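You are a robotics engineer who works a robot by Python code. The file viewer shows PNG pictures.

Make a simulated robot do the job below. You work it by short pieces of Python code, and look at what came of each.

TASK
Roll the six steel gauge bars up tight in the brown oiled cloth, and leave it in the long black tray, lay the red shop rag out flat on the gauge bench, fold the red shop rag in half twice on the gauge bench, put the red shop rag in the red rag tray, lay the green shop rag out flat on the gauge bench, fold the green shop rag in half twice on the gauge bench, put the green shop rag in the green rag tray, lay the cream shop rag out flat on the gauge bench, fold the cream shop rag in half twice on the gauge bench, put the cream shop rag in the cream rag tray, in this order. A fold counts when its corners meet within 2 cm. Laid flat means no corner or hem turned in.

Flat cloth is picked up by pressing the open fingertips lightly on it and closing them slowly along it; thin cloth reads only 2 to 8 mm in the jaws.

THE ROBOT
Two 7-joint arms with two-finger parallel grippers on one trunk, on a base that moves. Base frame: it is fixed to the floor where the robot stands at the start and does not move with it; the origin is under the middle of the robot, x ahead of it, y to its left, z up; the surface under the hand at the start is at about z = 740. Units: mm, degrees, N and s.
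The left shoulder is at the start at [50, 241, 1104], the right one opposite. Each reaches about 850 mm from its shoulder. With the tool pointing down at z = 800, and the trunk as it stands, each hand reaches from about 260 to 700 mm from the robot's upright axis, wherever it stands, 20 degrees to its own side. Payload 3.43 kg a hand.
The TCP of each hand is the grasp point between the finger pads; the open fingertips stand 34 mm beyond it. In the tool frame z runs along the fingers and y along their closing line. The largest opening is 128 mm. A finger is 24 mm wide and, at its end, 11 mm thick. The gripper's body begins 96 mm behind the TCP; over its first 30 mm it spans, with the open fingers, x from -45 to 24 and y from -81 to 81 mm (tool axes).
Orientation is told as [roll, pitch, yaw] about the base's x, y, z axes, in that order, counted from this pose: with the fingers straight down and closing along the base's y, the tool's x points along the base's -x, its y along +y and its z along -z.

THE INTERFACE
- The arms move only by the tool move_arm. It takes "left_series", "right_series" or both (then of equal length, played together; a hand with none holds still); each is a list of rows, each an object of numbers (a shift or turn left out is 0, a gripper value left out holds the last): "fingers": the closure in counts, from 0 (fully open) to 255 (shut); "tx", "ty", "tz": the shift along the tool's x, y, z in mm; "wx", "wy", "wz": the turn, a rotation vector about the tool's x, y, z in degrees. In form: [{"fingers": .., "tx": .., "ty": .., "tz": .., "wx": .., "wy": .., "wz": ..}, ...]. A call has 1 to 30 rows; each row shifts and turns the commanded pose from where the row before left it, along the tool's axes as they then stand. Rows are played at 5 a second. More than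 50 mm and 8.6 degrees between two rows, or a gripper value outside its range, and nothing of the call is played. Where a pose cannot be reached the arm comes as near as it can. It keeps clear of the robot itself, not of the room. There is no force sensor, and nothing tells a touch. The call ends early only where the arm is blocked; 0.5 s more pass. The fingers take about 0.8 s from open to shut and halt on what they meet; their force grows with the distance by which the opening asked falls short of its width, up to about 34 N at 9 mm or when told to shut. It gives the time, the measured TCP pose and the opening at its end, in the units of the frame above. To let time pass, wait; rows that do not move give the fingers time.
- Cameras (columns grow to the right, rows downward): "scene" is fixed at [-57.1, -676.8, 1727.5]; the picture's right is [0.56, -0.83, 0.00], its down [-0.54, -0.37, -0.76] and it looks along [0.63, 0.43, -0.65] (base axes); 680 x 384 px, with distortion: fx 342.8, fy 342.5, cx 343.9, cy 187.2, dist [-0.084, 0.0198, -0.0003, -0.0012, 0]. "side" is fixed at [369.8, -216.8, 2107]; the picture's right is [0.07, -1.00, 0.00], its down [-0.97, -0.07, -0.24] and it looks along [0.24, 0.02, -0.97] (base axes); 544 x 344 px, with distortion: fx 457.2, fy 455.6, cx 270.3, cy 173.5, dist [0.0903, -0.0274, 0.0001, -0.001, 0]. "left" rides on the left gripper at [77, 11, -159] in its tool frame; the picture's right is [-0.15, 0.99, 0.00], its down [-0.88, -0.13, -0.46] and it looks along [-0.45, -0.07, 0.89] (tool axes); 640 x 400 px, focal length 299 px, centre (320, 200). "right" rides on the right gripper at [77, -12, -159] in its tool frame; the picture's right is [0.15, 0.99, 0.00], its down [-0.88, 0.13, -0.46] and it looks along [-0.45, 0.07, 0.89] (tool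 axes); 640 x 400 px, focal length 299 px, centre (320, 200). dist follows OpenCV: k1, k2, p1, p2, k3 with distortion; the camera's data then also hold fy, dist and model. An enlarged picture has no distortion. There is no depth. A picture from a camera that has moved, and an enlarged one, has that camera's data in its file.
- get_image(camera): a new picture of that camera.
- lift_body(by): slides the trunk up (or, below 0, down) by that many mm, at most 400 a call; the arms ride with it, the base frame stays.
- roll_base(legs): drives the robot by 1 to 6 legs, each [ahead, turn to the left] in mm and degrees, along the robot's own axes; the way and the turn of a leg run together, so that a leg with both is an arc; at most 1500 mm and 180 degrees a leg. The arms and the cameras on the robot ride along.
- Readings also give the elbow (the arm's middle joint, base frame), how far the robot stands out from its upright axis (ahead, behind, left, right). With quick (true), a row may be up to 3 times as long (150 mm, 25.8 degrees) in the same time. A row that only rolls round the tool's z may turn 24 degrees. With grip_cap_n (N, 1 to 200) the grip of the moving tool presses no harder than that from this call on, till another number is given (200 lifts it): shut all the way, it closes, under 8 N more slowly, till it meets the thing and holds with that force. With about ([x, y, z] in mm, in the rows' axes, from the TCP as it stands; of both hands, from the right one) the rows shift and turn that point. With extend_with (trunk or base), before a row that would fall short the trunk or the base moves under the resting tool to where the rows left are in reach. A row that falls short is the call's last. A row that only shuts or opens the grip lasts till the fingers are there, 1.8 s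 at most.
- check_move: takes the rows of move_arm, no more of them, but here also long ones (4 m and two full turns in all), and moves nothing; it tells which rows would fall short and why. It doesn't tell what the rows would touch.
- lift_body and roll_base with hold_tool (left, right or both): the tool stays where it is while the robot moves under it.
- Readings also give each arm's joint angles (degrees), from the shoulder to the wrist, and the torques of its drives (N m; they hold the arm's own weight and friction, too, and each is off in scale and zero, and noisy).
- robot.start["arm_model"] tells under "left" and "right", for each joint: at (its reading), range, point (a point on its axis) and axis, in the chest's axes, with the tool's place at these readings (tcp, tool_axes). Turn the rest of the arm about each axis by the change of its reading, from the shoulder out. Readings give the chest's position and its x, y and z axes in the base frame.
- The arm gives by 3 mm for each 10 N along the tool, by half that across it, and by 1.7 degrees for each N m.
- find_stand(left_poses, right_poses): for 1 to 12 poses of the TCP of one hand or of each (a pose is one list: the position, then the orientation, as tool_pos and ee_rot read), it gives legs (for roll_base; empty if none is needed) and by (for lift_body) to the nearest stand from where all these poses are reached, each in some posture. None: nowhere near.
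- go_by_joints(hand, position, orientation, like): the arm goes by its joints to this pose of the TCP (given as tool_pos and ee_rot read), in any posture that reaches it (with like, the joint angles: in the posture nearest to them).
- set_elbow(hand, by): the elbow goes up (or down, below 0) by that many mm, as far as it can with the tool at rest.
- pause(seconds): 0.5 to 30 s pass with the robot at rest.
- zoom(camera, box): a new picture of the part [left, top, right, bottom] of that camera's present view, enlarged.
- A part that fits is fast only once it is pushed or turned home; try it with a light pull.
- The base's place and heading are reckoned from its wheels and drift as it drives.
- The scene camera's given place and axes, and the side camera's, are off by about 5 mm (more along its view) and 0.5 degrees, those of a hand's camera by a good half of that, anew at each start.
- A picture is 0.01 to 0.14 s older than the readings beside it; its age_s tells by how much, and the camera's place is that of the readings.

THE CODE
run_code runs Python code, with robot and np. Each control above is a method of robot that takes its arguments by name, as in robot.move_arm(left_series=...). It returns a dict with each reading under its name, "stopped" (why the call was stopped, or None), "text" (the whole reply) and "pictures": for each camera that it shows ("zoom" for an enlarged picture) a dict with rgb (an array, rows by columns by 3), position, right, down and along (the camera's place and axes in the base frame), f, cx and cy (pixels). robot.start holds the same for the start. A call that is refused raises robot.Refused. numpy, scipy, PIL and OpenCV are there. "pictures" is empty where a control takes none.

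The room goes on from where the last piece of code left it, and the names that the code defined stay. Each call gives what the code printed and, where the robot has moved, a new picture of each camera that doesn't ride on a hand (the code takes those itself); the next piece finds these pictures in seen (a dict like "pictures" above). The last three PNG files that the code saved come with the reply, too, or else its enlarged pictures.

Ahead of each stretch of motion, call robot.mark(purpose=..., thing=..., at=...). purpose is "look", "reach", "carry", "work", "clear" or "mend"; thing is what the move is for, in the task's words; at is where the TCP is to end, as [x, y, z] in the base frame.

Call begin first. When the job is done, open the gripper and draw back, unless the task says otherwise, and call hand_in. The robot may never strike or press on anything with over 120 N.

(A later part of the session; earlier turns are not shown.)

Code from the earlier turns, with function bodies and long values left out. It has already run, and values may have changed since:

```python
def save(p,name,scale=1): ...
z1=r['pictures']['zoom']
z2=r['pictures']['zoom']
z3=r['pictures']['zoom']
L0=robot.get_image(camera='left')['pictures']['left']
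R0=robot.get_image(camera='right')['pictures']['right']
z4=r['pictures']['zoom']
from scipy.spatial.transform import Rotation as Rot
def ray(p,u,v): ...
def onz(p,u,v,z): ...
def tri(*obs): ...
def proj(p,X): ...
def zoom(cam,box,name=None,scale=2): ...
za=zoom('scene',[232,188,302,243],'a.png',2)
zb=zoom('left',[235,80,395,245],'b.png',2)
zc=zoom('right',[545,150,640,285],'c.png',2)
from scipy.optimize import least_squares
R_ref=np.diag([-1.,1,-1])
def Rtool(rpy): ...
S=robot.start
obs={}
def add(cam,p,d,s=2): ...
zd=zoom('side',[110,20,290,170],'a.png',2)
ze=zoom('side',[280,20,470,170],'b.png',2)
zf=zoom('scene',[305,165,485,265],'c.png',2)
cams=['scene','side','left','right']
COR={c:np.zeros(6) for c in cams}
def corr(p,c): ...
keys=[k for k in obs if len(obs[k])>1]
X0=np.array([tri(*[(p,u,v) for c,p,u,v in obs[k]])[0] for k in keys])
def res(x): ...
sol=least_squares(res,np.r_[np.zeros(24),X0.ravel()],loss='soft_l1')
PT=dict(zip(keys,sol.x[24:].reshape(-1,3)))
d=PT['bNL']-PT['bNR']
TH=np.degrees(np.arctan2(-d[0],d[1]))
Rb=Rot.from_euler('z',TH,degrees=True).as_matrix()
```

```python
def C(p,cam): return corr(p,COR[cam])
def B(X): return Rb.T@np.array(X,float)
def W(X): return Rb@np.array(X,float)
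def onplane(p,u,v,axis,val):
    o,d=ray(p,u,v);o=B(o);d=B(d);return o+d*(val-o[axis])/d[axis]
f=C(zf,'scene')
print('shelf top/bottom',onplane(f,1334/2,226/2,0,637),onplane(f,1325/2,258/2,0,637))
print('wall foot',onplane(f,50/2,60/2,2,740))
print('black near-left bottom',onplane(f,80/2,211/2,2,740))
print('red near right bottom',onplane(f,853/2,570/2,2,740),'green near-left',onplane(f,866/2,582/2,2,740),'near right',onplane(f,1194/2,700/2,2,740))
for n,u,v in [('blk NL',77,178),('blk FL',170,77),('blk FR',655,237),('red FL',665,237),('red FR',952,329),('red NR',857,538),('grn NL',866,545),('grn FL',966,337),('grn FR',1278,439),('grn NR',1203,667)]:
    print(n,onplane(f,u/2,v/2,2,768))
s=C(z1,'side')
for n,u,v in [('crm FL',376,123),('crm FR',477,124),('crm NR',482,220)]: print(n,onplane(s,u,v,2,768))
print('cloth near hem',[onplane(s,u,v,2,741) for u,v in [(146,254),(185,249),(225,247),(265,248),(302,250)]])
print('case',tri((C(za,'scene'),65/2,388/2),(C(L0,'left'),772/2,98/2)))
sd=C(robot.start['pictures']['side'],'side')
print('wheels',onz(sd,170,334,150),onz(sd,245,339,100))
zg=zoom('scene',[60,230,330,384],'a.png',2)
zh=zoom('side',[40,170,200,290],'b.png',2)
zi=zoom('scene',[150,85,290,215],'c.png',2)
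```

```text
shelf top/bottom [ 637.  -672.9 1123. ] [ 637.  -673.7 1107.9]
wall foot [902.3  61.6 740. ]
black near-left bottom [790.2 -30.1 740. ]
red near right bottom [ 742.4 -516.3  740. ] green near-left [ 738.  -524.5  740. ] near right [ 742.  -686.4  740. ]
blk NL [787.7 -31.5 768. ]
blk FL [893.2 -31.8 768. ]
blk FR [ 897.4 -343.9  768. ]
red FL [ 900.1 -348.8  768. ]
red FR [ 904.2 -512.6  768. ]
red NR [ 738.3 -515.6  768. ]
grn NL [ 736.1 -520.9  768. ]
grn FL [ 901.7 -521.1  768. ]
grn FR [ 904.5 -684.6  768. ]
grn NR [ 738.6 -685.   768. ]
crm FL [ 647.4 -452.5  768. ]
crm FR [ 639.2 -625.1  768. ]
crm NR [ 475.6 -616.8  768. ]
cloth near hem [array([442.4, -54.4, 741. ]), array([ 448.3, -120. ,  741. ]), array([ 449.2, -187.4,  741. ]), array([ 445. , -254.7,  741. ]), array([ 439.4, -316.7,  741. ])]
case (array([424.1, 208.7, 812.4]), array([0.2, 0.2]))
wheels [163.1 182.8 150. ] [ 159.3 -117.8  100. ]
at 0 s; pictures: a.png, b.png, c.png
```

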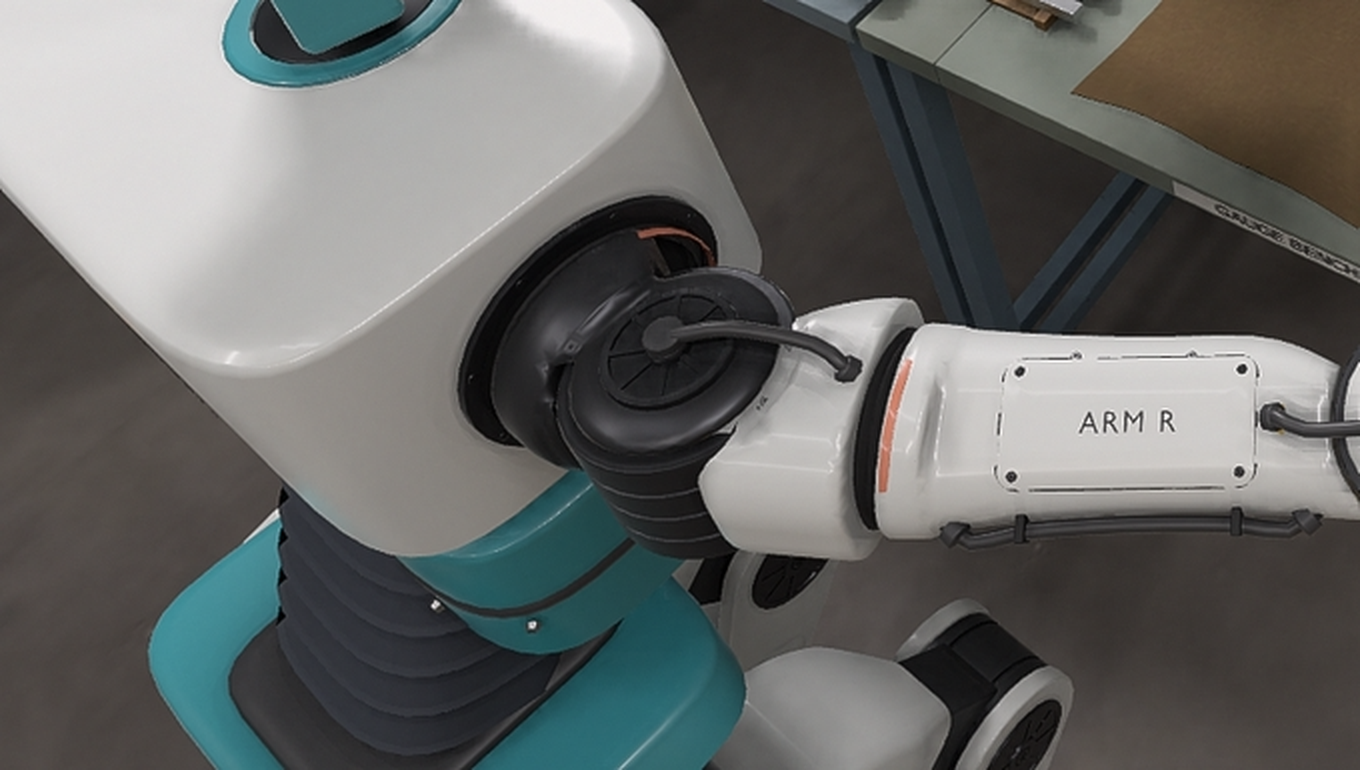

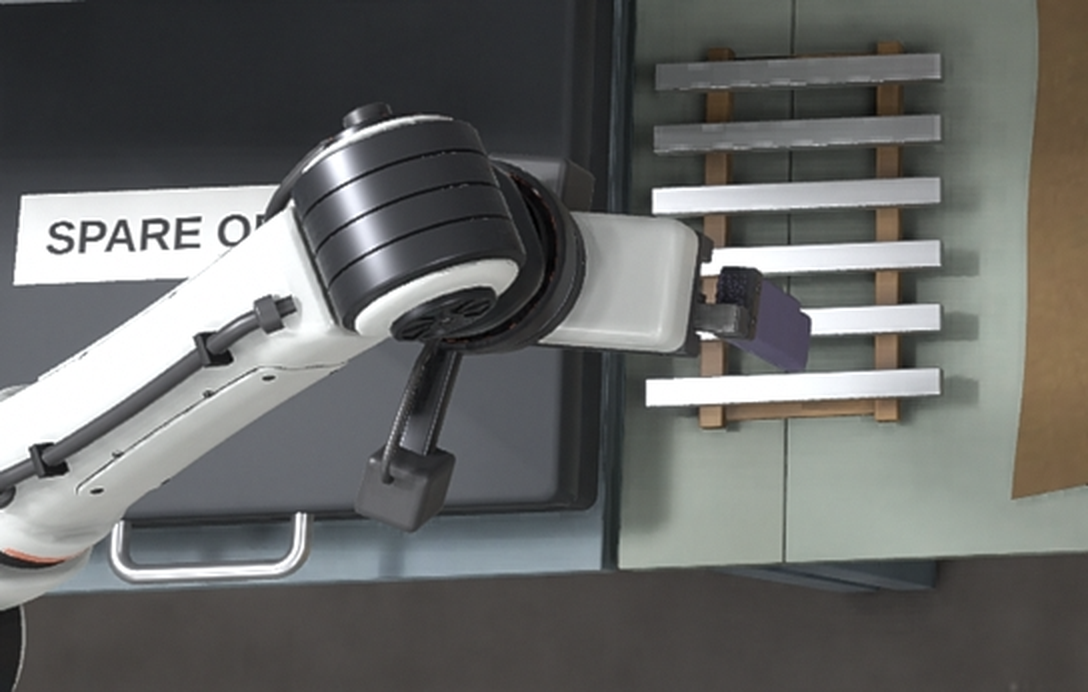

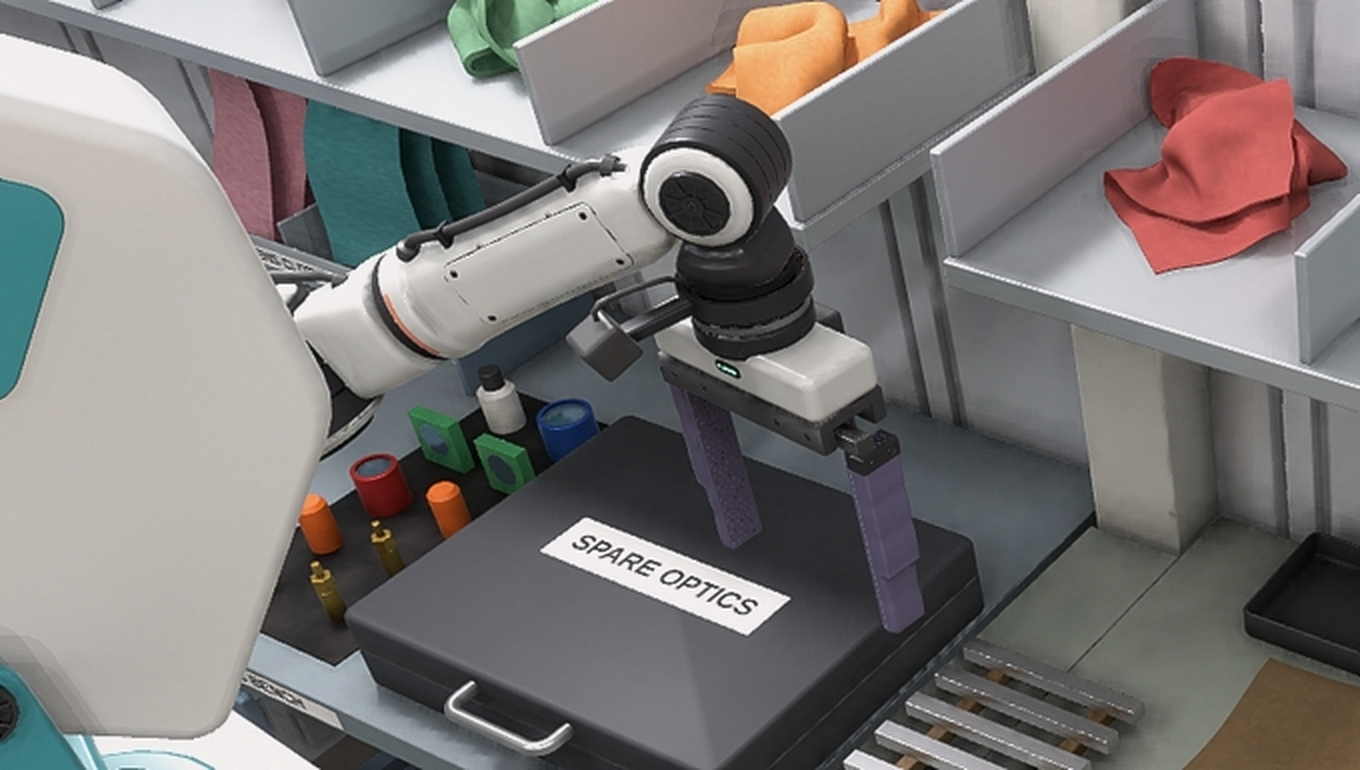

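```python
AM=robot.start['arm_model']
def rotm(a,deg):
    a=np.array(a,float);a/=np.linalg.norm(a);t=np.radians(deg)
    K=np.array([[0,-a[2],a[1]],[a[2],0,-a[0]],[-a[1],a[0],0]]);return np.eye(3)+np.sin(t)*K+(1-np.cos(t))*K@K
def fk(h,q):
    m=AM[h];R=np.eye(3);t=np.zeros(3);pts=[]
    for i in range(7):
        p=np.array(m['point'][i]);pts.append(R@p+t)
        Ri=rotm(m['axis'][i],q[i]-m['at'][i]);t=t+R@(p-Ri@p);R=R@Ri
    return R@np.array(m['tcp'])+t,R@np.array(m['tool_axes']).T,np.array(pts)
def ik(h,P,R,q0,w=0.02):
    lo,hi=np.array(AM[h]['range']).T
    q0=np.clip(q0,lo+.5,hi-.5)
    def f(q):
        p,r,_=fk(h,q);return np.r_[p-P,Rot.from_matrix(r.T@R).as_rotvec(degrees=True)*4,w*(q-q0)]
    s=least_squares(f,q0,bounds=(lo,hi),max_nfev=60);return s.x,np.linalg.norm(s.fun[:6])
def TR(yaw=0,tilt=0,az=0):
    """tool rotation in the bench frame: yaw about z, then fingers tipped by tilt toward azimuth az"""
    a=np.radians(az);ax=np.array([np.sin(a),-np.cos(a),0])
    return rotm(ax,tilt)@rotm([0,0,1],yaw)@R_ref
for h in('left','right'):
    m=AM[h];p=np.array(m['point']);print(h,np.linalg.norm(p[3]-p[1]),np.linalg.norm(p[5]-p[3]))
    lo,hi=np.array(m['range']).T
    print('max reach',max(np.linalg.norm(fk(h,[*m['at'][:3],e,*m['at'][4:]])[2][5]-p[1]) for e in range(2,60,2)))
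tests=[('bars A','left',(533,55,788),TR(-90)),('bars B','left',(632,55,788),TR(-90)),('bars B+','left',(632,55,788),TR(90)),('place','left',(654,-185,775),TR(-90)),
('farhem','left',(760,-120,770),TR(0,25,0)),('farhem','right',(760,-250,770),TR(0,25,0)),
('near','left',(450,-120,774),TR(0)),('near','right',(450,-370,774),TR(0)),
('blk','right',(842,-187,790),TR(90,30,60)),('blk','left',(842,-187,790),TR(-90,30,-60)),
('red tray','right',(870,-432,780),TR(0,40,0)),('grn tray','right',(870,-640,780),TR(0,45,-10)),
('shelf r','left',(690,-60,1152),TR(0,25,0)),('shelf g','right',(660,-300,1152),TR(0,25,0)),('shelf c','right',(670,-530,1152),TR(0,25,0)),('shelf r v','left',(690,-60,1156),TR(0,0,0)),]
for st in [(140,-240),(180,-240)]:
  print(st)
  for n,h,P,R in tests:
    out=[]
    for cz in (1020,1104,1225):
        q,e=ik(h,np.array(P)-[st[0],st[1],cz],R,np.array(AM[h]['at']))
        out.append('%d: e%.0f el%.0f j6 %.0f j7 %.0f'%(cz,e,q[3],q[5],q[6]))
    print('  ',n,h,' | '.join(out))
```

```text
left 310.65791475512094 300.6854170058801
max reach 611.3374826953972
right 310.6391153734507 300.7524729740389
max reach 611.3856693417591
(140, -240)
   bars A left 1020: e0 el118 j6 -98 j7 -39 | 1104: e0 el116 j6 -86 j7 -39 | 1225: e0 el105 j6 -69 j7 -39
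   bars B left 1020: e0 el94 j6 -99 j7 -50 | 1104: e0 el92 j6 -88 j7 -50 | 1225: e0 el81 j6 -72 j7 -53
   bars B+ left 1020: e0 el94 j6 -103 j7 130 | 1104: e0 el92 j6 -94 j7 128 | 1225: e0 el81 j6 -80 j7 124
   place left 1020: e0 el78 j6 -97 j7 -29 | 1104: e0 el75 j6 -88 j7 -31 | 1225: e0 el62 j6 -75 j7 -36
   farhem left 1020: e0 el82 j6 -81 j7 56 | 1104: e0 el78 j6 -72 j7 57 | 1225: e0 el63 j6 -57 j7 56
   farhem right 1020: e0 el69 j6 83 j7 -119 | 1104: e0 el64 j6 75 j7 -119 | 1225: e0 el46 j6 59 j7 -121
   near left 1020: e0 el132 j6 -105 j7 91 | 1104: e0 el128 j6 -98 j7 86 | 1225: e0 el116 j6 -84 j7 81
   near right 1020: e0 el132 j6 103 j7 -90 | 1104: e0 el129 j6 99 j7 -95 | 1225: e0 el116 j6 86 j7 -103
   blk right 1020: e96 el72 j6 7 j7 -172 | 1104: e88 el64 j6 6 j7 -172 | 1225: e89 el48 j6 4 j7 -172
   blk left 1020: e0 el30 j6 -71 j7 -71 | 1104: e0 el18 j6 -63 j7 -80 | 1225: e24 el8 j6 -49 j7 -91
   red tray right 1020: e0 el66 j6 62 j7 -136 | 1104: e0 el59 j6 53 j7 -135 | 1225: e0 el36 j6 34 j7 -137
   grn tray right 1020: e0 el65 j6 51 j7 -153 | 1104: e0 el57 j6 41 j7 -151 | 1225: e0 el30 j6 22 j7 -159
   shelf r left 1020: e0 el66 j6 -115 j7 42 | 1104: e0 el83 j6 -112 j7 49 | 1225: e0 el98 j6 -103 j7 55
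   shelf g right 1020: e0 el64 j6 115 j7 -125 | 1104: e0 el81 j6 112 j7 -117 | 1225: e0 el97 j6 106 j7 -110
   shelf c right 1020: e0 el72 j6 115 j7 -147 | 1104: e0 el89 j6 112 j7 -141 | 1225: e0 el104 j6 100 j7 -136
   shelf r v left 1020: e15 el20 j6 -115 j7 12 | 1104: e0 el44 j6 -115 j7 32 | 1225: e0 el67 j6 -115 j7 43
(180, -240)
   bars A left 1020: e0 el127 j6 -96 j7 -35 | 1104: e0 el125 j6 -84 j7 -35 | 1225: e0 el114 j6 -67 j7 -34
   bars B left 1020: e0 el104 j6 -99 j7 -45 | 1104: e0 el102 j6 -87 j7 -46 | 1225: e0 el92 j6 -71 j7 -47
   bars B+ left 1020: e0 el104 j6 -102 j7 135 | 1104: e0 el102 j6 -93 j7 133 | 1225: e0 el92 j6 -80 j7 129
   place left 1020: e0 el89 j6 -99 j7 -22 | 1104: e0 el86 j6 -89 j7 -23 | 1225: e0 el74 j6 -75 j7 -27
   farhem left 1020: e0 el93 j6 -85 j7 62 | 1104: e0 el89 j6 -76 j7 63 | 1225: e0 el75 j6 -62 j7 63
   farhem right 1020: e0 el81 j6 88 j7 -113 | 1104: e0 el77 j6 80 j7 -113 | 1225: e0 el62 j6 65 j7 -114
   near left 1020: e0 el139 j6 -106 j7 99 | 1104: e0 el135 j6 -100 j7 93 | 1225: e0 el122 j6 -86 j7 86
   near right 1020: e0 el140 j6 104 j7 -82 | 1104: e0 el136 j6 101 j7 -89 | 1225: e0 el123 j6 88 j7 -98
   blk right 1020: e80 el78 j6 10 j7 -172 | 1104: e71 el71 j6 7 j7 -172 | 1225: e69 el55 j6 5 j7 -172
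   blk left 1020: e0 el55 j6 -71 j7 -57 | 1104: e0 el50 j6 -63 j7 -62 | 1225: e0 el24 j6 -52 j7 -81
   red tray right 1020: e0 el80 j6 67 j7 -130 | 1104: e0 el74 j6 58 j7 -128 | 1225: e0 el56 j6 43 j7 -127
   grn tray right 1020: e0 el78 j6 54 j7 -147 | 1104: e0 el72 j6 45 j7 -143 | 1225: e0 el52 j6 29 j7 -142
   shelf r left 1020: e0 el77 j6 -115 j7 49 | 1104: e0 el93 j6 -115 j7 56 | 1225: e0 el108 j6 -106 j7 61
   shelf g right 1020: e0 el74 j6 115 j7 -117 | 1104: e0 el90 j6 114 j7 -109 | 1225: e0 el105 j6 109 j7 -103
   shelf c right 1020: e0 el82 j6 115 j7 -141 | 1104: e0 el98 j6 115 j7 -135 | 1225: e0 el113 j6 101 j7 -131
   shelf r v left 1020: e0 el34 j6 -115 j7 21 | 1104: e0 el61 j6 -115 j7 42 | 1225: e0 el80 j6 -115 j7 51
at 0 s; pictures: none, as the robot has not moved
```

```python
from scipy.interpolate import PchipInterpolator, CubicHermiteSpline
from scipy.spatial.transform import Slerp
tb=np.zeros(3)                     # bench frame -> base frame: Rb@X+tb
Rb0=Rb.copy()
def W(X): return Rb@np.array(X,float)+tb
def B(X): return Rb.T@(np.array(X,float)-tb)
ST=dict(robot.start); CMD={}; FING={'left':0,'right':0}
def meas(h): return np.array(ST[h+'_tool_pos'],float),Rtool(ST[h+'_ee_rot'])
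def sync(hs=('left','right')):
    for h in hs: CMD[h]=meas(h)
sync()
def cur(h): return B(CMD[h][0]),Rb.T@CMD[h][1]
def cnt(w): return float(np.clip(round(255*(1-w/128.)),0,255))
def tcp(tip,R): return np.array(tip,float)-34*R[:,2]
def tipof(h): p,R=cur(h); return p+34*R[:,2]
def path(h,wps):
    """wps: (tip position, R or None, rows[, opening]) in the bench frame -> per-row (tcp,R,opening)"""
    R=cur(h)[1];P=[tipof(h)];Rs=[R];T=[0];op={}
    for w in wps:
        R=R if w[1] is None else w[1]
        P.append(P[-1] if w[0] is None else np.array(w[0],float));Rs.append(R)
        if len(w)>3 and w[3] is not None:
            if np.isscalar(w[3]): op[T[-1]+1]=w[3]
            else:
                for i,o in enumerate(w[3]): op[T[-1]+1+i]=o
        T.append(T[-1]+w[2])
    P=np.array(P);T=np.array(T,float)
    def spl(Y):
        d=PchipInterpolator(T,Y).derivative()(T);d[0]=0.5*(Y[1]-Y[0])/(T[1]-T[0]);d[-1]=0.3*(Y[-1]-Y[-2])/(T[-1]-T[-2])
        return CubicHermiteSpline(T,Y,d)
    sp=spl(P);sl=Slerp(T,Rot.from_matrix(Rs));out=[]
    for t in range(1,int(T[-1])+1):
        R=sl(t).as_matrix();out.append((tcp(sp(t),R),R,op.get(t)))
    return out
def rows(h,seq):
    p,R=cur(h);out=[]
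    for q,Q,o in seq:
        t=R.T@(q-p);w=Rot.from_matrix(R.T@Q).as_rotvec(degrees=True)
        r=dict(zip(('tx','ty','tz','wx','wy','wz'),[round(float(x),3) for x in (*t,*w)]))
        if o is not None: r['fingers']=cnt(o)
        out.append(r);p,R=q,Q
    return out
BOX={'shelf':([637,-673,1107],[905,60,1123]),'d1':([638,52,1120],[905,60,1192]),'d2':([638,-189,1120],[905,-181,1192]),'d3':([638,-430,1120],[905,-422,1192]),'d4':([638,-670,1120],[905,-662,1192]),
 'bench':([413,-688,715],[905,148,740]),'case':([430,152,740],[790,520,815]),'wall':([905,-2000,0],[1000,2000,2500]),'pillar':([830,60,740],[905,150,2500]),
 'lshelf':([600,150,1080],[905,1200,1190]),'compr':([555,-1400,0],[905,-705,1000]),'compr2':([660,-1400,900],[905,-790,1250]),
 'blk':([788,-344,740],[897,-31,768]),'red':([738,-515,740],[903,-349,768]),'grn':([737,-686,740],[903,-521,768]),'crm':([474,-626,740],[648,-448,768])}
def boxd(P,b): lo,hi=np.array(b[0]),np.array(b[1]);return np.linalg.norm(np.maximum(np.maximum(lo-P,P-hi),0),axis=-1)
def hand_spheres(p,R,h):
    s=[((0,y,z),26) for y in(-52,-26,0,26,52) for z in(-118,)]+[((-25,0,-135),26),((0,0,-165),36),((0,0,-200),34),((0,0,-236),44),((85,12 if h=='left' else -12,-168),24)]+[((x,y,-100),6) for x in(-18,18) for y in (-76,76)]
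    return [(p+R@np.array(c,float),r) for c,r in s]
def arm_spheres(pts):
    return [(pts[1]+(pts[3]-pts[1])*t,55) for t in np.linspace(0,1,6)]+[(pts[3]+(pts[5]-pts[3])*t,55-11*t) for t in np.linspace(0,1,10)]
def clear(sph):
    P=np.array([s[0] for s in sph]);r=np.array([s[1] for s in sph])
    return min((round(float((boxd(P,b)-r).min())),n,int((boxd(P,b)-r).argmin())) for n,b in BOX.items())
def chest(): return B(ST['chest position']),Rb.T@np.array(ST['chest axes']).T
def sim(h,seq):
    c,Rc=chest();q=np.array(ST[h+'_joint angles'],float);worst=(999,);em=0;qs=[];SP=[]
    for i,(p,R,o) in enumerate(seq):
        q,e=ik(h,Rc.T@(p-c),Rc.T@R,q);em=max(em,e);qs.append(q)
        pts=(Rc@fk(h,q)[2].T).T+c
        sp=hand_spheres(p,R,h)+arm_spheres(pts);SP.append(sp);worst=min(worst,clear(sp)+(i,))
    qs=np.array(qs);print(' sim',h,'ik err %.1f'%em,'clearance',worst,'q end',qs[-1].round(0),'j4',qs[:,3].min().round(),qs[:,3].max().round(),'|j6|',abs(qs[:,5]).max().round(),'|j7|',abs(qs[:,6]).max().round())
    return SP
def plan(left=None,right=None):
    S={h:path(h,w) for h,w in(('left',left),('right',right)) if w}
    n=max(len(s) for s in S.values())
    for h in S: S[h]+=[(S[h][-1][0],S[h][-1][1],None)]*(n-len(S[h]))
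    return S,n
def test(left=None,right=None,chk=True):
    S,n=plan(left,right);SP={h:sim(h,S[h]) for h in S};Rw={h:rows(h,S[h]) for h in S}
    for h in S: print(' ',h,n,'rows, max step %.1f mm %.1f deg'%(max(np.linalg.norm([r['tx'],r['ty'],r['tz']]) for r in Rw[h]),max(np.linalg.norm([r['wx'],r['wy'],r['wz']]) for r in Rw[h])))
    for h in('left','right'):
        if h not in SP: SP[h]=[hand_spheres(*cur(h),h)]*n
    print('  hand-hand gap',min((round(min(np.linalg.norm(a-b)-r-s for a,r in A for b,s in Bq)),i) for i,(A,Bq) in enumerate(zip(SP['left'],SP['right']))))
    if chk: print('  ',robot.check_move(**{h+'_series':Rw[h][:30] for h in S})['text'][:600])
def status():
    for h in('left','right'):
        p,R=meas(h);pc,Rc=CMD[h]
        print(h,'tip',B(p+34*R[:,2]),'err',Rb.T@(p-pc),'%.1fdeg'%np.degrees(Rot.from_matrix(Rc.T@R).magnitude()),'w',ST[h+'_grip_width'],'elbow',B(ST[h+'_elbow']).round(),'q',np.round(ST[h+'_joint angles']))
def go(left=None,right=None,quiet=False,**kw):
    global ST
    S,n=plan(left,right);Rw={h:rows(h,S[h]) for h in S}
    for h in S:
        for r in Rw[h]:
            assert kw.get('quick') or (np.linalg.norm([r['tx'],r['ty'],r['tz']])<=50 and np.linalg.norm([r['wx'],r['wy'],r['wz']])<=8.6),(h,r)
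    for a in range(0,n,30):
        r=robot.move_arm(**{h+'_series':Rw[h][a:a+30] for h in S},**kw);ST.update(r)
        for h in S:
            p,R,_=S[h][min(a+30,n)-1];CMD[h]=(W(p),Rb@R)
        if r['stopped'] or 'short' in r['text']:
            print('STOPPED',r['stopped'],r['text'][:700]);status();sync(list(S));raise RuntimeError('stopped')
    if not quiet: print('t',ST['t']);status()
    return r
def mark(purpose,thing,tip,R=None):
    robot.mark(purpose=purpose,thing=thing,at=[float(x) for x in W(tcp(tip,R if R is not None else TR())).round(1)])
# ready poses (robot frame) and the drive
from scipy.optimize import fsolve
s0=B([0.5,-1.2,0]);goal=np.array([170,-240.]);rr=110
psi,dd=fsolve(lambda x:[s0[0]+x[1]*np.cos(x[0])+rr*np.sin(-x[0])-goal[0],s0[1]+x[1]*np.sin(x[0])-rr*(1-np.cos(x[0]))-goal[1]],[-1.2,180])
legs=[[0,float(np.degrees(psi)+TH)],[float(dd),0],[float(-rr*psi),float(-np.degrees(psi))]];print(legs)
rdyL=(B([340,290,890]),Rb.T@TR(-90));rdyR=(B([330,-220,890]),Rb.T@TR(0))
test(left=[(rdyL[0],rdyL[1],12,96)],right=[(rdyR[0],rdyR[1],12,36)])
S,n=plan(left=[(rdyL[0],rdyL[1],12,96)],right=[(rdyR[0],rdyR[1],12,36)])
sp=[(W(c),r) for h in S for c,r in sim(h,S[h])[-1]]
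poses=[(s0[:2],a) for a in np.linspace(-np.radians(TH),psi,8)]+[(s0[:2]+t*np.array([np.cos(psi),np.sin(psi)]),psi) for t in np.linspace(0,dd,5)]+[(goal-[rr*np.sin(-a),-rr*(1-np.cos(a))],a) for a in np.linspace(psi,0,10)]
print([clear([(rotm([0,0,1],np.degrees(a))@c+[*xy,0],r) for c,r in sp])[:2] for xy,a in poses])
```

```text
[[0, -61.973334194610494], [182.35472562830668, 0], [131.1218229547955, 68.29751870337618]]
 sim left ik err 0.0 clearance (62, 'lshelf', 11, 0) q end [  72.   69.  -57.  129.   95. -106.  -31.] j4 89.0 129.0 |j6| 115.0 |j7| 53.0
 sim right ik err 0.0 clearance (170, 'shelf', 5, 0) q end [  80.   58.  -67.  132.  -84.  105. -106.] j4 92.0 132.0 |j6| 115.0 |j7| 149.0
  left 12 rows, max step 25.1 mm 7.5 deg
  right 12 rows, max step 25.2 mm 0.0 deg
  hand-hand gap (355, 1)
   every row is in reach
 sim left ik err 0.0 clearance (62, 'lshelf', 11, 0) q end [  72.   69.  -57.  129.   95. -106.  -31.] j4 89.0 129.0 |j6| 115.0 |j7| 53.0
 sim right ik err 0.0 clearance (170, 'shelf', 5, 0) q end [  80.   58.  -67.  132.  -84.  105. -106.] j4 92.0 132.0 |j6| 115.0 |j7| 149.0
[(156, 'lshelf'), (124, 'lshelf'), (101, 'lshelf'), (80, 'lshelf'), (66, 'lshelf'), (29, 'lshelf'), (13, 'lshelf'), (36, 'shelf'), (36, 'shelf'), (20, 'shelf'), (5, 'shelf'), (-8, 'shelf'), (-18, 'shelf'), (-18, 'shelf'), (-17, 'shelf'), (-10, 'shelf'), (4, 'shelf'), (6, 'shelf'), (9, 'shelf'), (19, 'shelf'), (36, 'shelf'), (55, 'lshelf'), (55, 'lshelf')]
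at 0 s; pictures: scene, side
```

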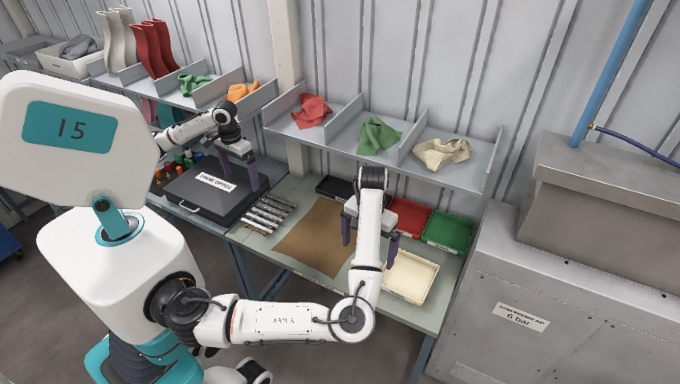

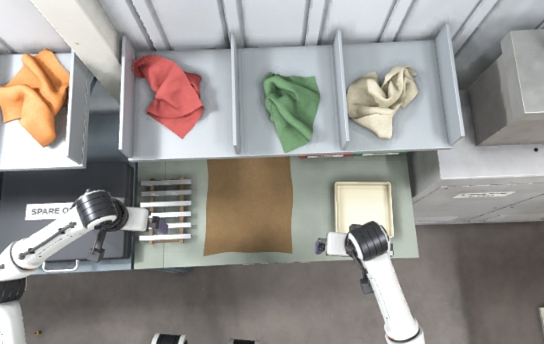

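```python
def drive(rr,goal):
    psi,dd=fsolve(lambda x:[s0[0]+x[1]*np.cos(x[0])+rr*np.sin(-x[0])-goal[0],s0[1]+x[1]*np.sin(x[0])-rr*(1-np.cos(x[0]))-goal[1]],[-1.2,180])
    legs=[[0,float(np.degrees(psi)+TH)],[float(dd),0],[float(-rr*psi),float(-np.degrees(psi))]]
    poses=[(s0[:2],a) for a in np.linspace(-np.radians(TH),psi,8)]+[(s0[:2]+t*np.array([np.cos(psi),np.sin(psi)]),psi) for t in np.linspace(0,dd,5)]+[(goal-[rr*np.sin(-a),-rr*(1-np.cos(a))],a) for a in np.linspace(psi,0,10)]
    return legs,poses
for pl in([320,170,880],[300,200,880],[330,130,880]):
    rdyL=(B(pl),Rb.T@TR(-90));rdyR=(B([330,-220,880]),Rb.T@TR(0))
    S,n=plan(left=[(rdyL[0],rdyL[1],12,96)],right=[(rdyR[0],rdyR[1],12,36)])
    sp=[(W(c),r) for h in S for c,r in sim(h,S[h])[-1]]
    for rr in(110,150):
        legs,poses=drive(rr,goal)
        print(pl,rr,np.round(legs).tolist(),min(clear([(rotm([0,0,1],np.degrees(a))@c+[*xy,0],r) for c,r in sp]) for xy,a in poses))
```

```text
sim left ik err 0.0 clearance (64, 'lshelf', 11, 0) q end [  74.   45.  -63.  132.   93. -109.   -5.] j4 89.0 132.0 |j6| 115.0 |j7| 54.0
 sim right ik err 0.0 clearance (170, 'shelf', 5, 0) q end [  79.   58.  -67.  132.  -85.  104. -106.] j4 92.0 132.0 |j6| 115.0 |j7| 149.0
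[320, 170, 880] 110 [[0.0, -62.0], [182.0, 0.0], [131.0, 68.0]] (10, 'shelf', 19)
[320, 170, 880] 150 [[0.0, -73.0], [119.0, 0.0], [207.0, 79.0]] (29, 'shelf', 19)
 sim left ik err 0.0 clearance (65, 'lshelf', 11, 0) q end [  72.   53.  -60.  138.   95. -109.   -7.] j4 89.0 138.0 |j6| 115.0 |j7| 54.0
 sim right ik err 0.0 clearance (170, 'shelf', 5, 0) q end [  79.   58.  -67.  132.  -85.  104. -106.] j4 92.0 132.0 |j6| 115.0 |j7| 149.0
[300, 200, 880] 110 [[0.0, -62.0], [182.0, 0.0], [131.0, 68.0]] (5, 'shelf', 19)
[300, 200, 880] 150 [[0.0, -73.0], [119.0, 0.0], [207.0, 79.0]] (24, 'shelf', 19)
 sim left ik err 0.0 clearance (64, 'lshelf', 11, 0) q end [  76.   37.  -65.  128.   91. -110.   -1.] j4 88.0 128.0 |j6| 115.0 |j7| 54.0
 sim right ik err 0.0 clearance (170, 'shelf', 5, 0) q end [  79.   58.  -67.  132.  -85.  104. -106.] j4 92.0 132.0 |j6| 115.0 |j7| 149.0
[330, 130, 880] 110 [[0.0, -62.0], [182.0, 0.0], [131.0, 68.0]] (14, 'shelf', 19)
[330, 130, 880] 150 [[0.0, -73.0], [119.0, 0.0], [207.0, 79.0]] (33, 'shelf', 19)
at 0 s; pictures: none, as the robot has not moved
```

```python
rdyL=(B([330,150,870]),Rb.T@TR(-90));rdyR=(B([330,-240,870]),Rb.T@TR(0))
mark('reach','six steel gauge bars',rdyL[0])
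go(left=[(rdyL[0],rdyL[1],12,96)],right=[(rdyR[0],rdyR[1],12,36)])
def robot_spheres():
    c,Rc=chest();sp=[]
    for h in('left','right'):
        pts=(Rc@fk(h,ST[h+'_joint angles'])[2].T).T+c
        sp+=hand_spheres(*cur(h),h)+arm_spheres(pts)
    return sp
sp=[(W(c),r) for c,r in robot_spheres()]
for rr in(130,150,165):
    legs,poses=drive(rr,goal)
    print(rr,np.round(legs).tolist(),min(clear([(rotm([0,0,1],np.degrees(a))@c+[*xy,0],r) for c,r in sp]) for xy,a in poses))
print(ST['text'])
```

```text
t 2.8
left tip [343.8 112.2 871.4] err [-0.9 -0.5  1.4] 0.2deg w 96.2 elbow [ 330.  411. 1093.] q [ 86.  44. -78. 130.  93. -98.  -4.]
right tip [ 299.8 -275.3  870.3] err [-1.6 -0.3  0.3] 0.1deg w 36.4 elbow [ 145. -530. 1093.] q [  84.   64.  -76.  133.  -86.   98. -111.]
130 [[0.0, -67.0], [154.0, 0.0], [165.0, 73.0]] (-11, 'shelf', 19)
150 [[0.0, -73.0], [119.0, 0.0], [207.0, 79.0]] (4, 'shelf', 19)
165 [[0.0, -80.0], [84.0, 0.0], [249.0, 87.0]] (15, 'shelf', 19)
t: 2.8
left_tool_pos: [329.2, 149.4, 905.4]
left_ee_rot: [0.2, -0.1, -89.9]
left_grip_width: 96.2
left_joint angles: [85.9, 44.4, -78.3, 129.9, 93.2, -98.5, -4.5]
left_joint torques: [8.68, 0.05, 4.79, 0.3, 0.14, 0.04, -0.03]
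left_elbow: [283.1, 445.2, 1093.5]
right_tool_pos: [328.4, -240.5, 904.3]
right_ee_rot: [-0.1, 0.1, 0.0]
right_grip_width: 36.4
right_joint angles: [84.3, 63.5, -76.2, 132.7, -86.0, 98.1, -110.9]
right_joint torques: [7.97, 2.66, 6.08, -0.65, 0.16, -0.23, -0.13]
right_elbow: [202.9, -510.9, 1093.4]
left joints allow a turn about the tool's z of: [160.0, -170.0]
right joints allow a turn about the tool's z of: [280.0, -60.0]
trunk travel left (down, up): [-275.0, 126.0]
robot x, y, heading: [0.5, -1.2, -0.0]
stands out: [394.0, 280.0, 508.0, 571.0]
chest position: [0.6, 0.6, 1106.4]
chest axes: [[1.0, 0.0, 0.0001], [0.0, 1.0, 0.0], [-0.0001, 0.0, 1.0]]
at 3 s; pictures: scene, side
```

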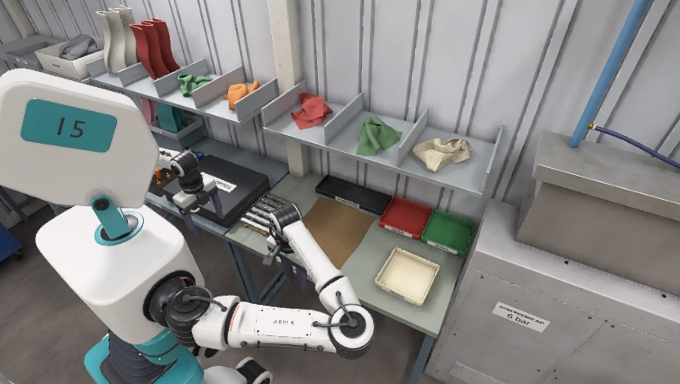

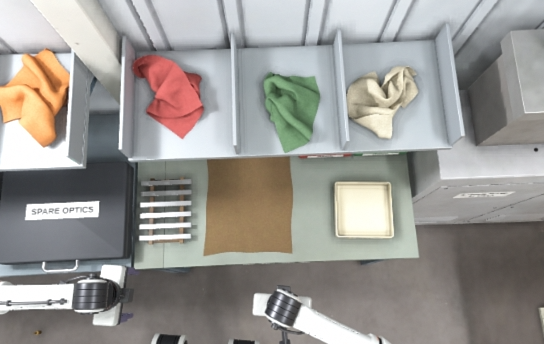

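```python
ref_side=zoom('side',[125,145,425,280],'a.png',2)
ref_sc=zoom('scene',[290,165,420,250],'b.png',2)
ref_sc2=zoom('scene',[360,190,490,315],'c.png',2)
ref_full=dict(seen)
print(ref_side['f'],ref_sc['f'])
```

```text
837.0 1539.8
at 3 s; pictures: a.png, b.png, c.png
```

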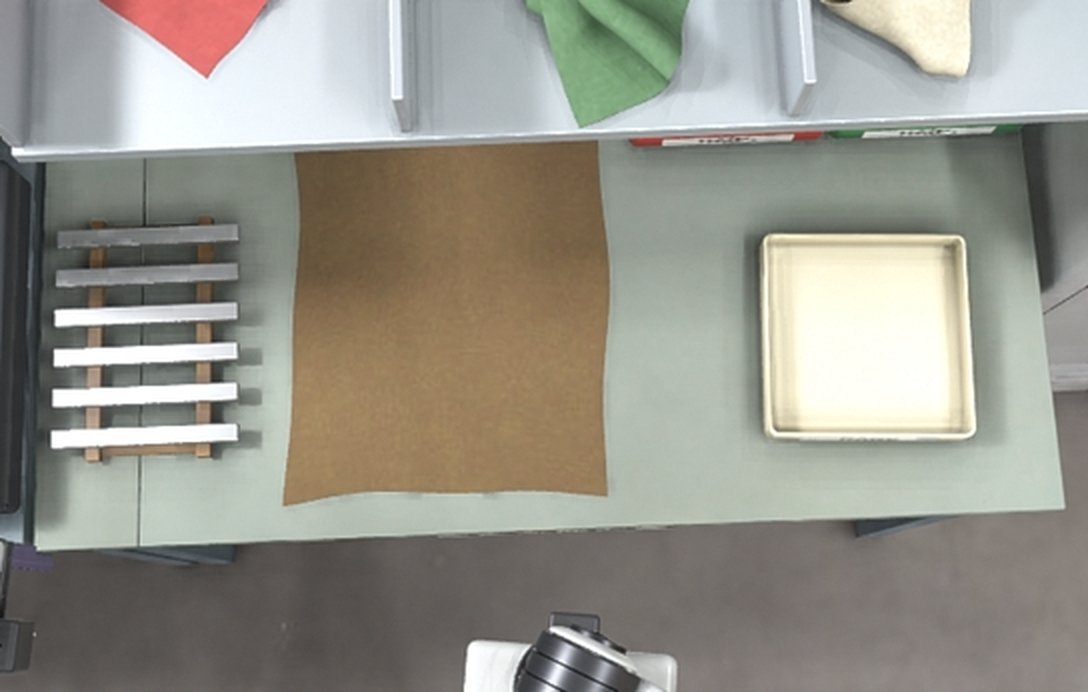

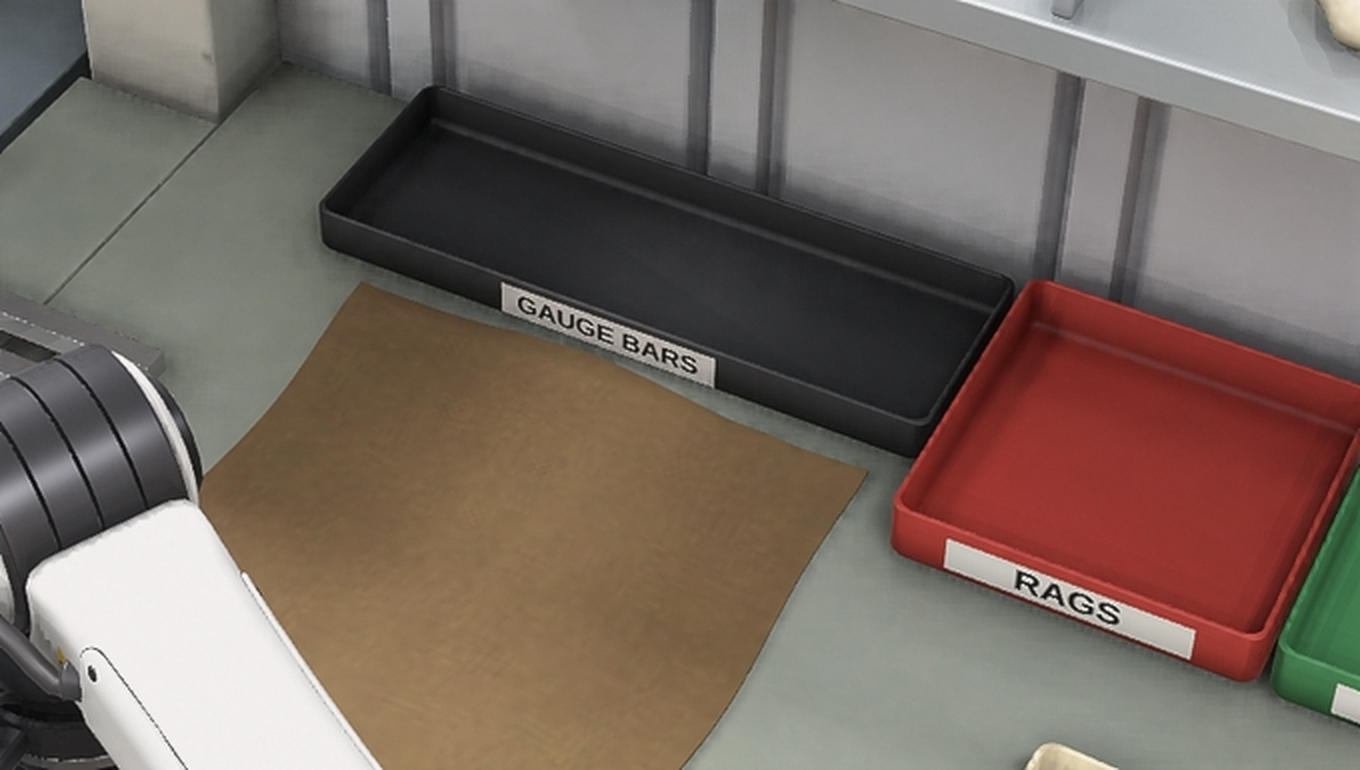

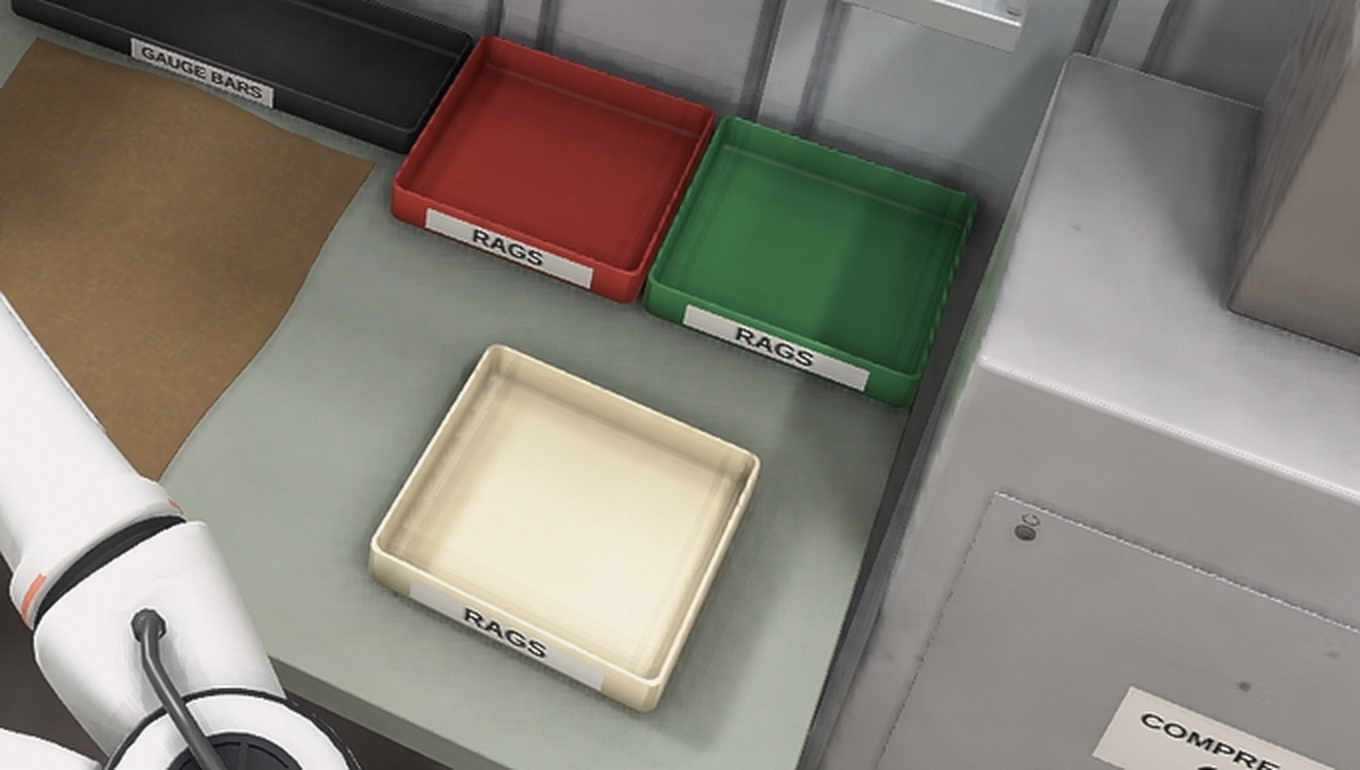

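```python
f=C(ref_sc,'scene');f2=C(ref_sc2,'scene');s=C(ref_side,'side')
print('far hem',[onplane(f,u/2,v/2,2,741) for u,v in[(362,282),(470,318),(600,358),(740,425),(868,469)]])
print('blk bottom',[onplane(f,u/2,v/2,2,740) for u,v in[(323,246),(520,321),(912,456)]])
print('blk rim',[onplane(f,u/2,v/2,0,790) for u,v in[(520,284),(900,421)]])
print('red bottom',[onplane(f,u/2,v/2,2,740) for u,v in[(900,555),(1240,681)]],[onplane(f,u/2,v/2,0,739) for u,v in[(905,511),(1245,638)]])
print('cream',tri((f2,495/2,345/2),(s,763/2,236/2)),tri((f2,760/2,460/2),(s,965/2,236/2)),tri((f2,660/2,684/2),(s,974/2,435/2)),tri((f2,372/2,550/2),(s,767/2,435/2)))
sd=C(ref_full['side'],'side');sc=C(ref_full['scene'],'scene')
X,e=tri((f2,978/2,362/2),(sd,439,186));print('compr corner',B(X),e)
X,e=tri((C(zi,'scene'),795/2,222/2),(sd,82,166));print('left shelf corner',B(X),e)
print('legs',[onplane(s,u/2,v/2,2,100) for u,v in[(235,560),(857,535)]])
print('sides',[onplane(s,u/2,v/2,2,741) for u,v in[(300,210),(293,350),(290,440),(598,150),(611,280),(604,400)]])
```

```text
far hem [array([775.9, -60.3, 741. ]), array([ 778.3, -118.1,  741. ]), array([ 783.2, -184.6,  741. ]), array([ 774.4, -261. ,  741. ]), array([ 776.4, -323.4,  741. ])]
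blk bottom [array([790. , -29.6, 740. ]), array([ 788.5, -139.3,  740. ]), array([ 794. , -337.1,  740. ])]
blk rim [array([ 790. , -138.8,  762.1]), array([ 790. , -331.3,  762.9])]
red bottom [array([ 736.5, -356.5,  740. ]), array([ 738.3, -509.6,  740. ])] [array([ 739. , -355.9,  765. ]), array([ 739. , -507.8,  765.3])]
cream (array([ 692.4, -382.9,  767.7]), array([1.3, 1.3])) (array([ 702.3, -547.1,  771.8]), array([0.8, 0.8])) (array([ 539.9, -557.5,  773.9]), array([1.7, 1.7])) (array([ 529.1, -393.5,  766.4]), array([2.3, 2.3]))
compr corner [ 586.  -698.7  958.8] [6.4 6.4]
left shelf corner [ 622.4  159.7 1126.4] [1.2 1.2]
legs [array([427. ,  95.6, 100. ]), array([ 428.9, -641.3,  100. ])]
sides [array([688.7, -68.4, 741. ]), array([568.8, -62.1, 741. ]), array([494.2, -59.5, 741. ]), array([ 732.1, -323.9,  741. ]), array([ 618.2, -329.5,  741. ]), array([ 517.6, -318.7,  741. ])]
at 3 s; pictures: none, as the robot has not moved
```

```python
BOX['lshelf']=([618,155,1105],[905,1200,1200]);BOX['compr']=([580,-1400,0],[905,-695,965])
def arm_spheres(pts):
    return [(pts[1]+(pts[3]-pts[1])*t,62) for t in np.linspace(0,1,6)]+[(pts[3]+(pts[5]-pts[3])*t,56-12*t) for t in np.linspace(0,1,10)]
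mark('reach','six steel gauge bars',(500,-90,870))
r=robot.set_elbow(hand='left',by=-75);ST.update(r);status()
sp=[(W(c),r) for c,r in robot_spheres()]
legs,poses=drive(150,goal)
cl=min(clear([(rotm([0,0,1],np.degrees(a))@c+[*xy,0],r) for c,r in sp]) for xy,a in poses);print(legs,cl)
if cl[0]>15:
    r=robot.roll_base(legs=legs);ST.update(r);print(r['text']);sync();status()
```

```text
left tip [344.3 112.4 871.5] err [-0.3 -0.3  1.5] 0.2deg w 96.2 elbow [ 334.  391. 1025.] q [  70.   40.  -60.  130.   88. -112.   -4.]
right tip [ 300.2 -275.4  870.7] err [-1.3 -0.6  0.7] 0.1deg w 36.4 elbow [ 148. -529. 1093.] q [  85.   64.  -76.  132.  -85.   99. -111.]
[[0, -72.87580952416481], [118.96666721911906, 0], [207.34509951517495, 79.1999940329305]] (45, 'shelf', 19)
t: 11.8
left_tool_pos: [503.4, -39.2, 904.2]
left_ee_rot: [0.2, -0.2, -83.9]
left_grip_width: 96.2
left_joint angles: [69.9, 39.6, -60.0, 129.7, 88.3, -112.4, -4.3]
left_joint torques: [9.23, 0.44, 4.92, 0.91, 0.11, -0.02, 0.08]
left_elbow: [435.0, 230.3, 1025.8]
right_tool_pos: [544.7, -426.0, 903.5]
right_ee_rot: [0.1, 0.1, 6.0]
right_grip_width: 36.4
right_joint angles: [84.8, 63.3, -75.7, 132.3, -85.1, 98.7, -110.8]
right_joint torques: [8.11, 3.08, 6.11, -0.37, 0.03, -0.22, -0.12]
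right_elbow: [449.7, -709.3, 1091.0]
trunk travel left (down, up): [-273.0, 128.0]
robot x, y, heading: [194.7, -222.5, 5.9]
stands out: [394.0, 280.0, 495.0, 571.0]
chest position: [190.9, -223.1, 1100.4]
chest axes: [[0.9945, 0.105, 0.0004], [-0.105, 0.9945, 0.0], [-0.0004, -0.0001, 1.0]]
left tip [496.1 -94.5 870.2] err [0. 0. 0.] 0.0deg w 96.2 elbow [ 458.  181. 1026.] q [  70.   40.  -60.  130.   88. -112.   -4.]
right tip [ 494.4 -483.3  869.5] err [0. 0. 0.] 0.0deg w 36.4 elbow [ 369. -755. 1091.] q [  85.   63.  -76.  132.  -85.   99. -111.]
at 12 s; pictures: scene, side
```

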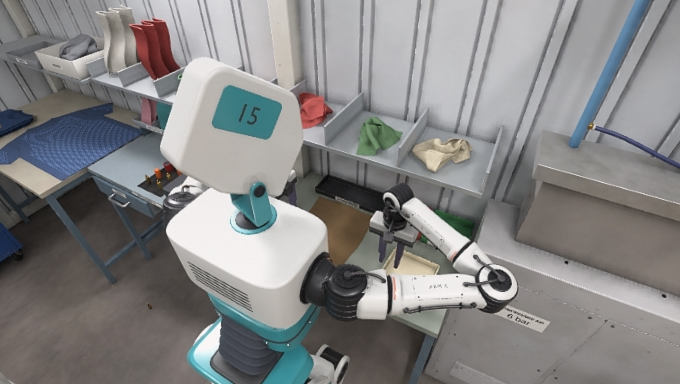

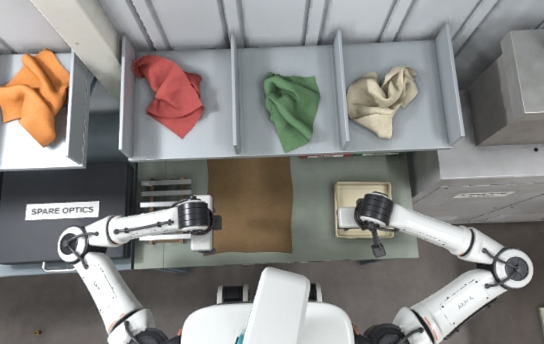

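```python
def bench(p,cam):
    q=corr(p,COR[cam]);R,t=(Rb0,np.zeros(3)) if cam in('scene','side') else (Rb,tb)
    q['position']=R.T@(q['position']-t)
    for k in('right','down','along'): q[k]=R.T@q[k]
    q['raw']=p;q['cam']=cam
    return q
def pic(cam,name=None,scale=2):
    p=robot.get_image(camera=cam)['pictures'][cam]
    if name: save(p,name,scale)
    return bench(p,cam)
def zm(cam,box,name=None,scale=2): return bench(zoom(cam,box,name,scale),cam)
def Z(p,u,v,z,s=2): return onz(p,u/s,v/s,z)
def T(*o,s=2): return tri(*[(p,u/s,v/s) for p,u,v in o])
L1=pic('left','a.png');R1=pic('right','b.png')
PB={k:Rb0.T@v for k,v in PT.items()}
print({k:(2*proj(L1,PB[k])).round().tolist() for k in('cNL','cNR','cFL','1RN','1RF','3RN','6RF')})
print({k:(2*proj(R1,PB[k])).round().tolist() for k in('cNL','cNR','bNR')})
```

```text
{'cNL': [523.0, 195.0], 'cNR': [610.0, 580.0], 'cFL': [1202.0, 101.0], '1RN': [612.0, 106.0], '1RF': [641.0, 101.0], '3RN': [762.0, 80.0], '6RF': [1026.0, 33.0]}
{'cNL': [1439.0, 266.0], 'cNR': [976.0, 192.0], 'bNR': [216.0, 14.0]}
at 12 s; pictures: a.png, b.png
```

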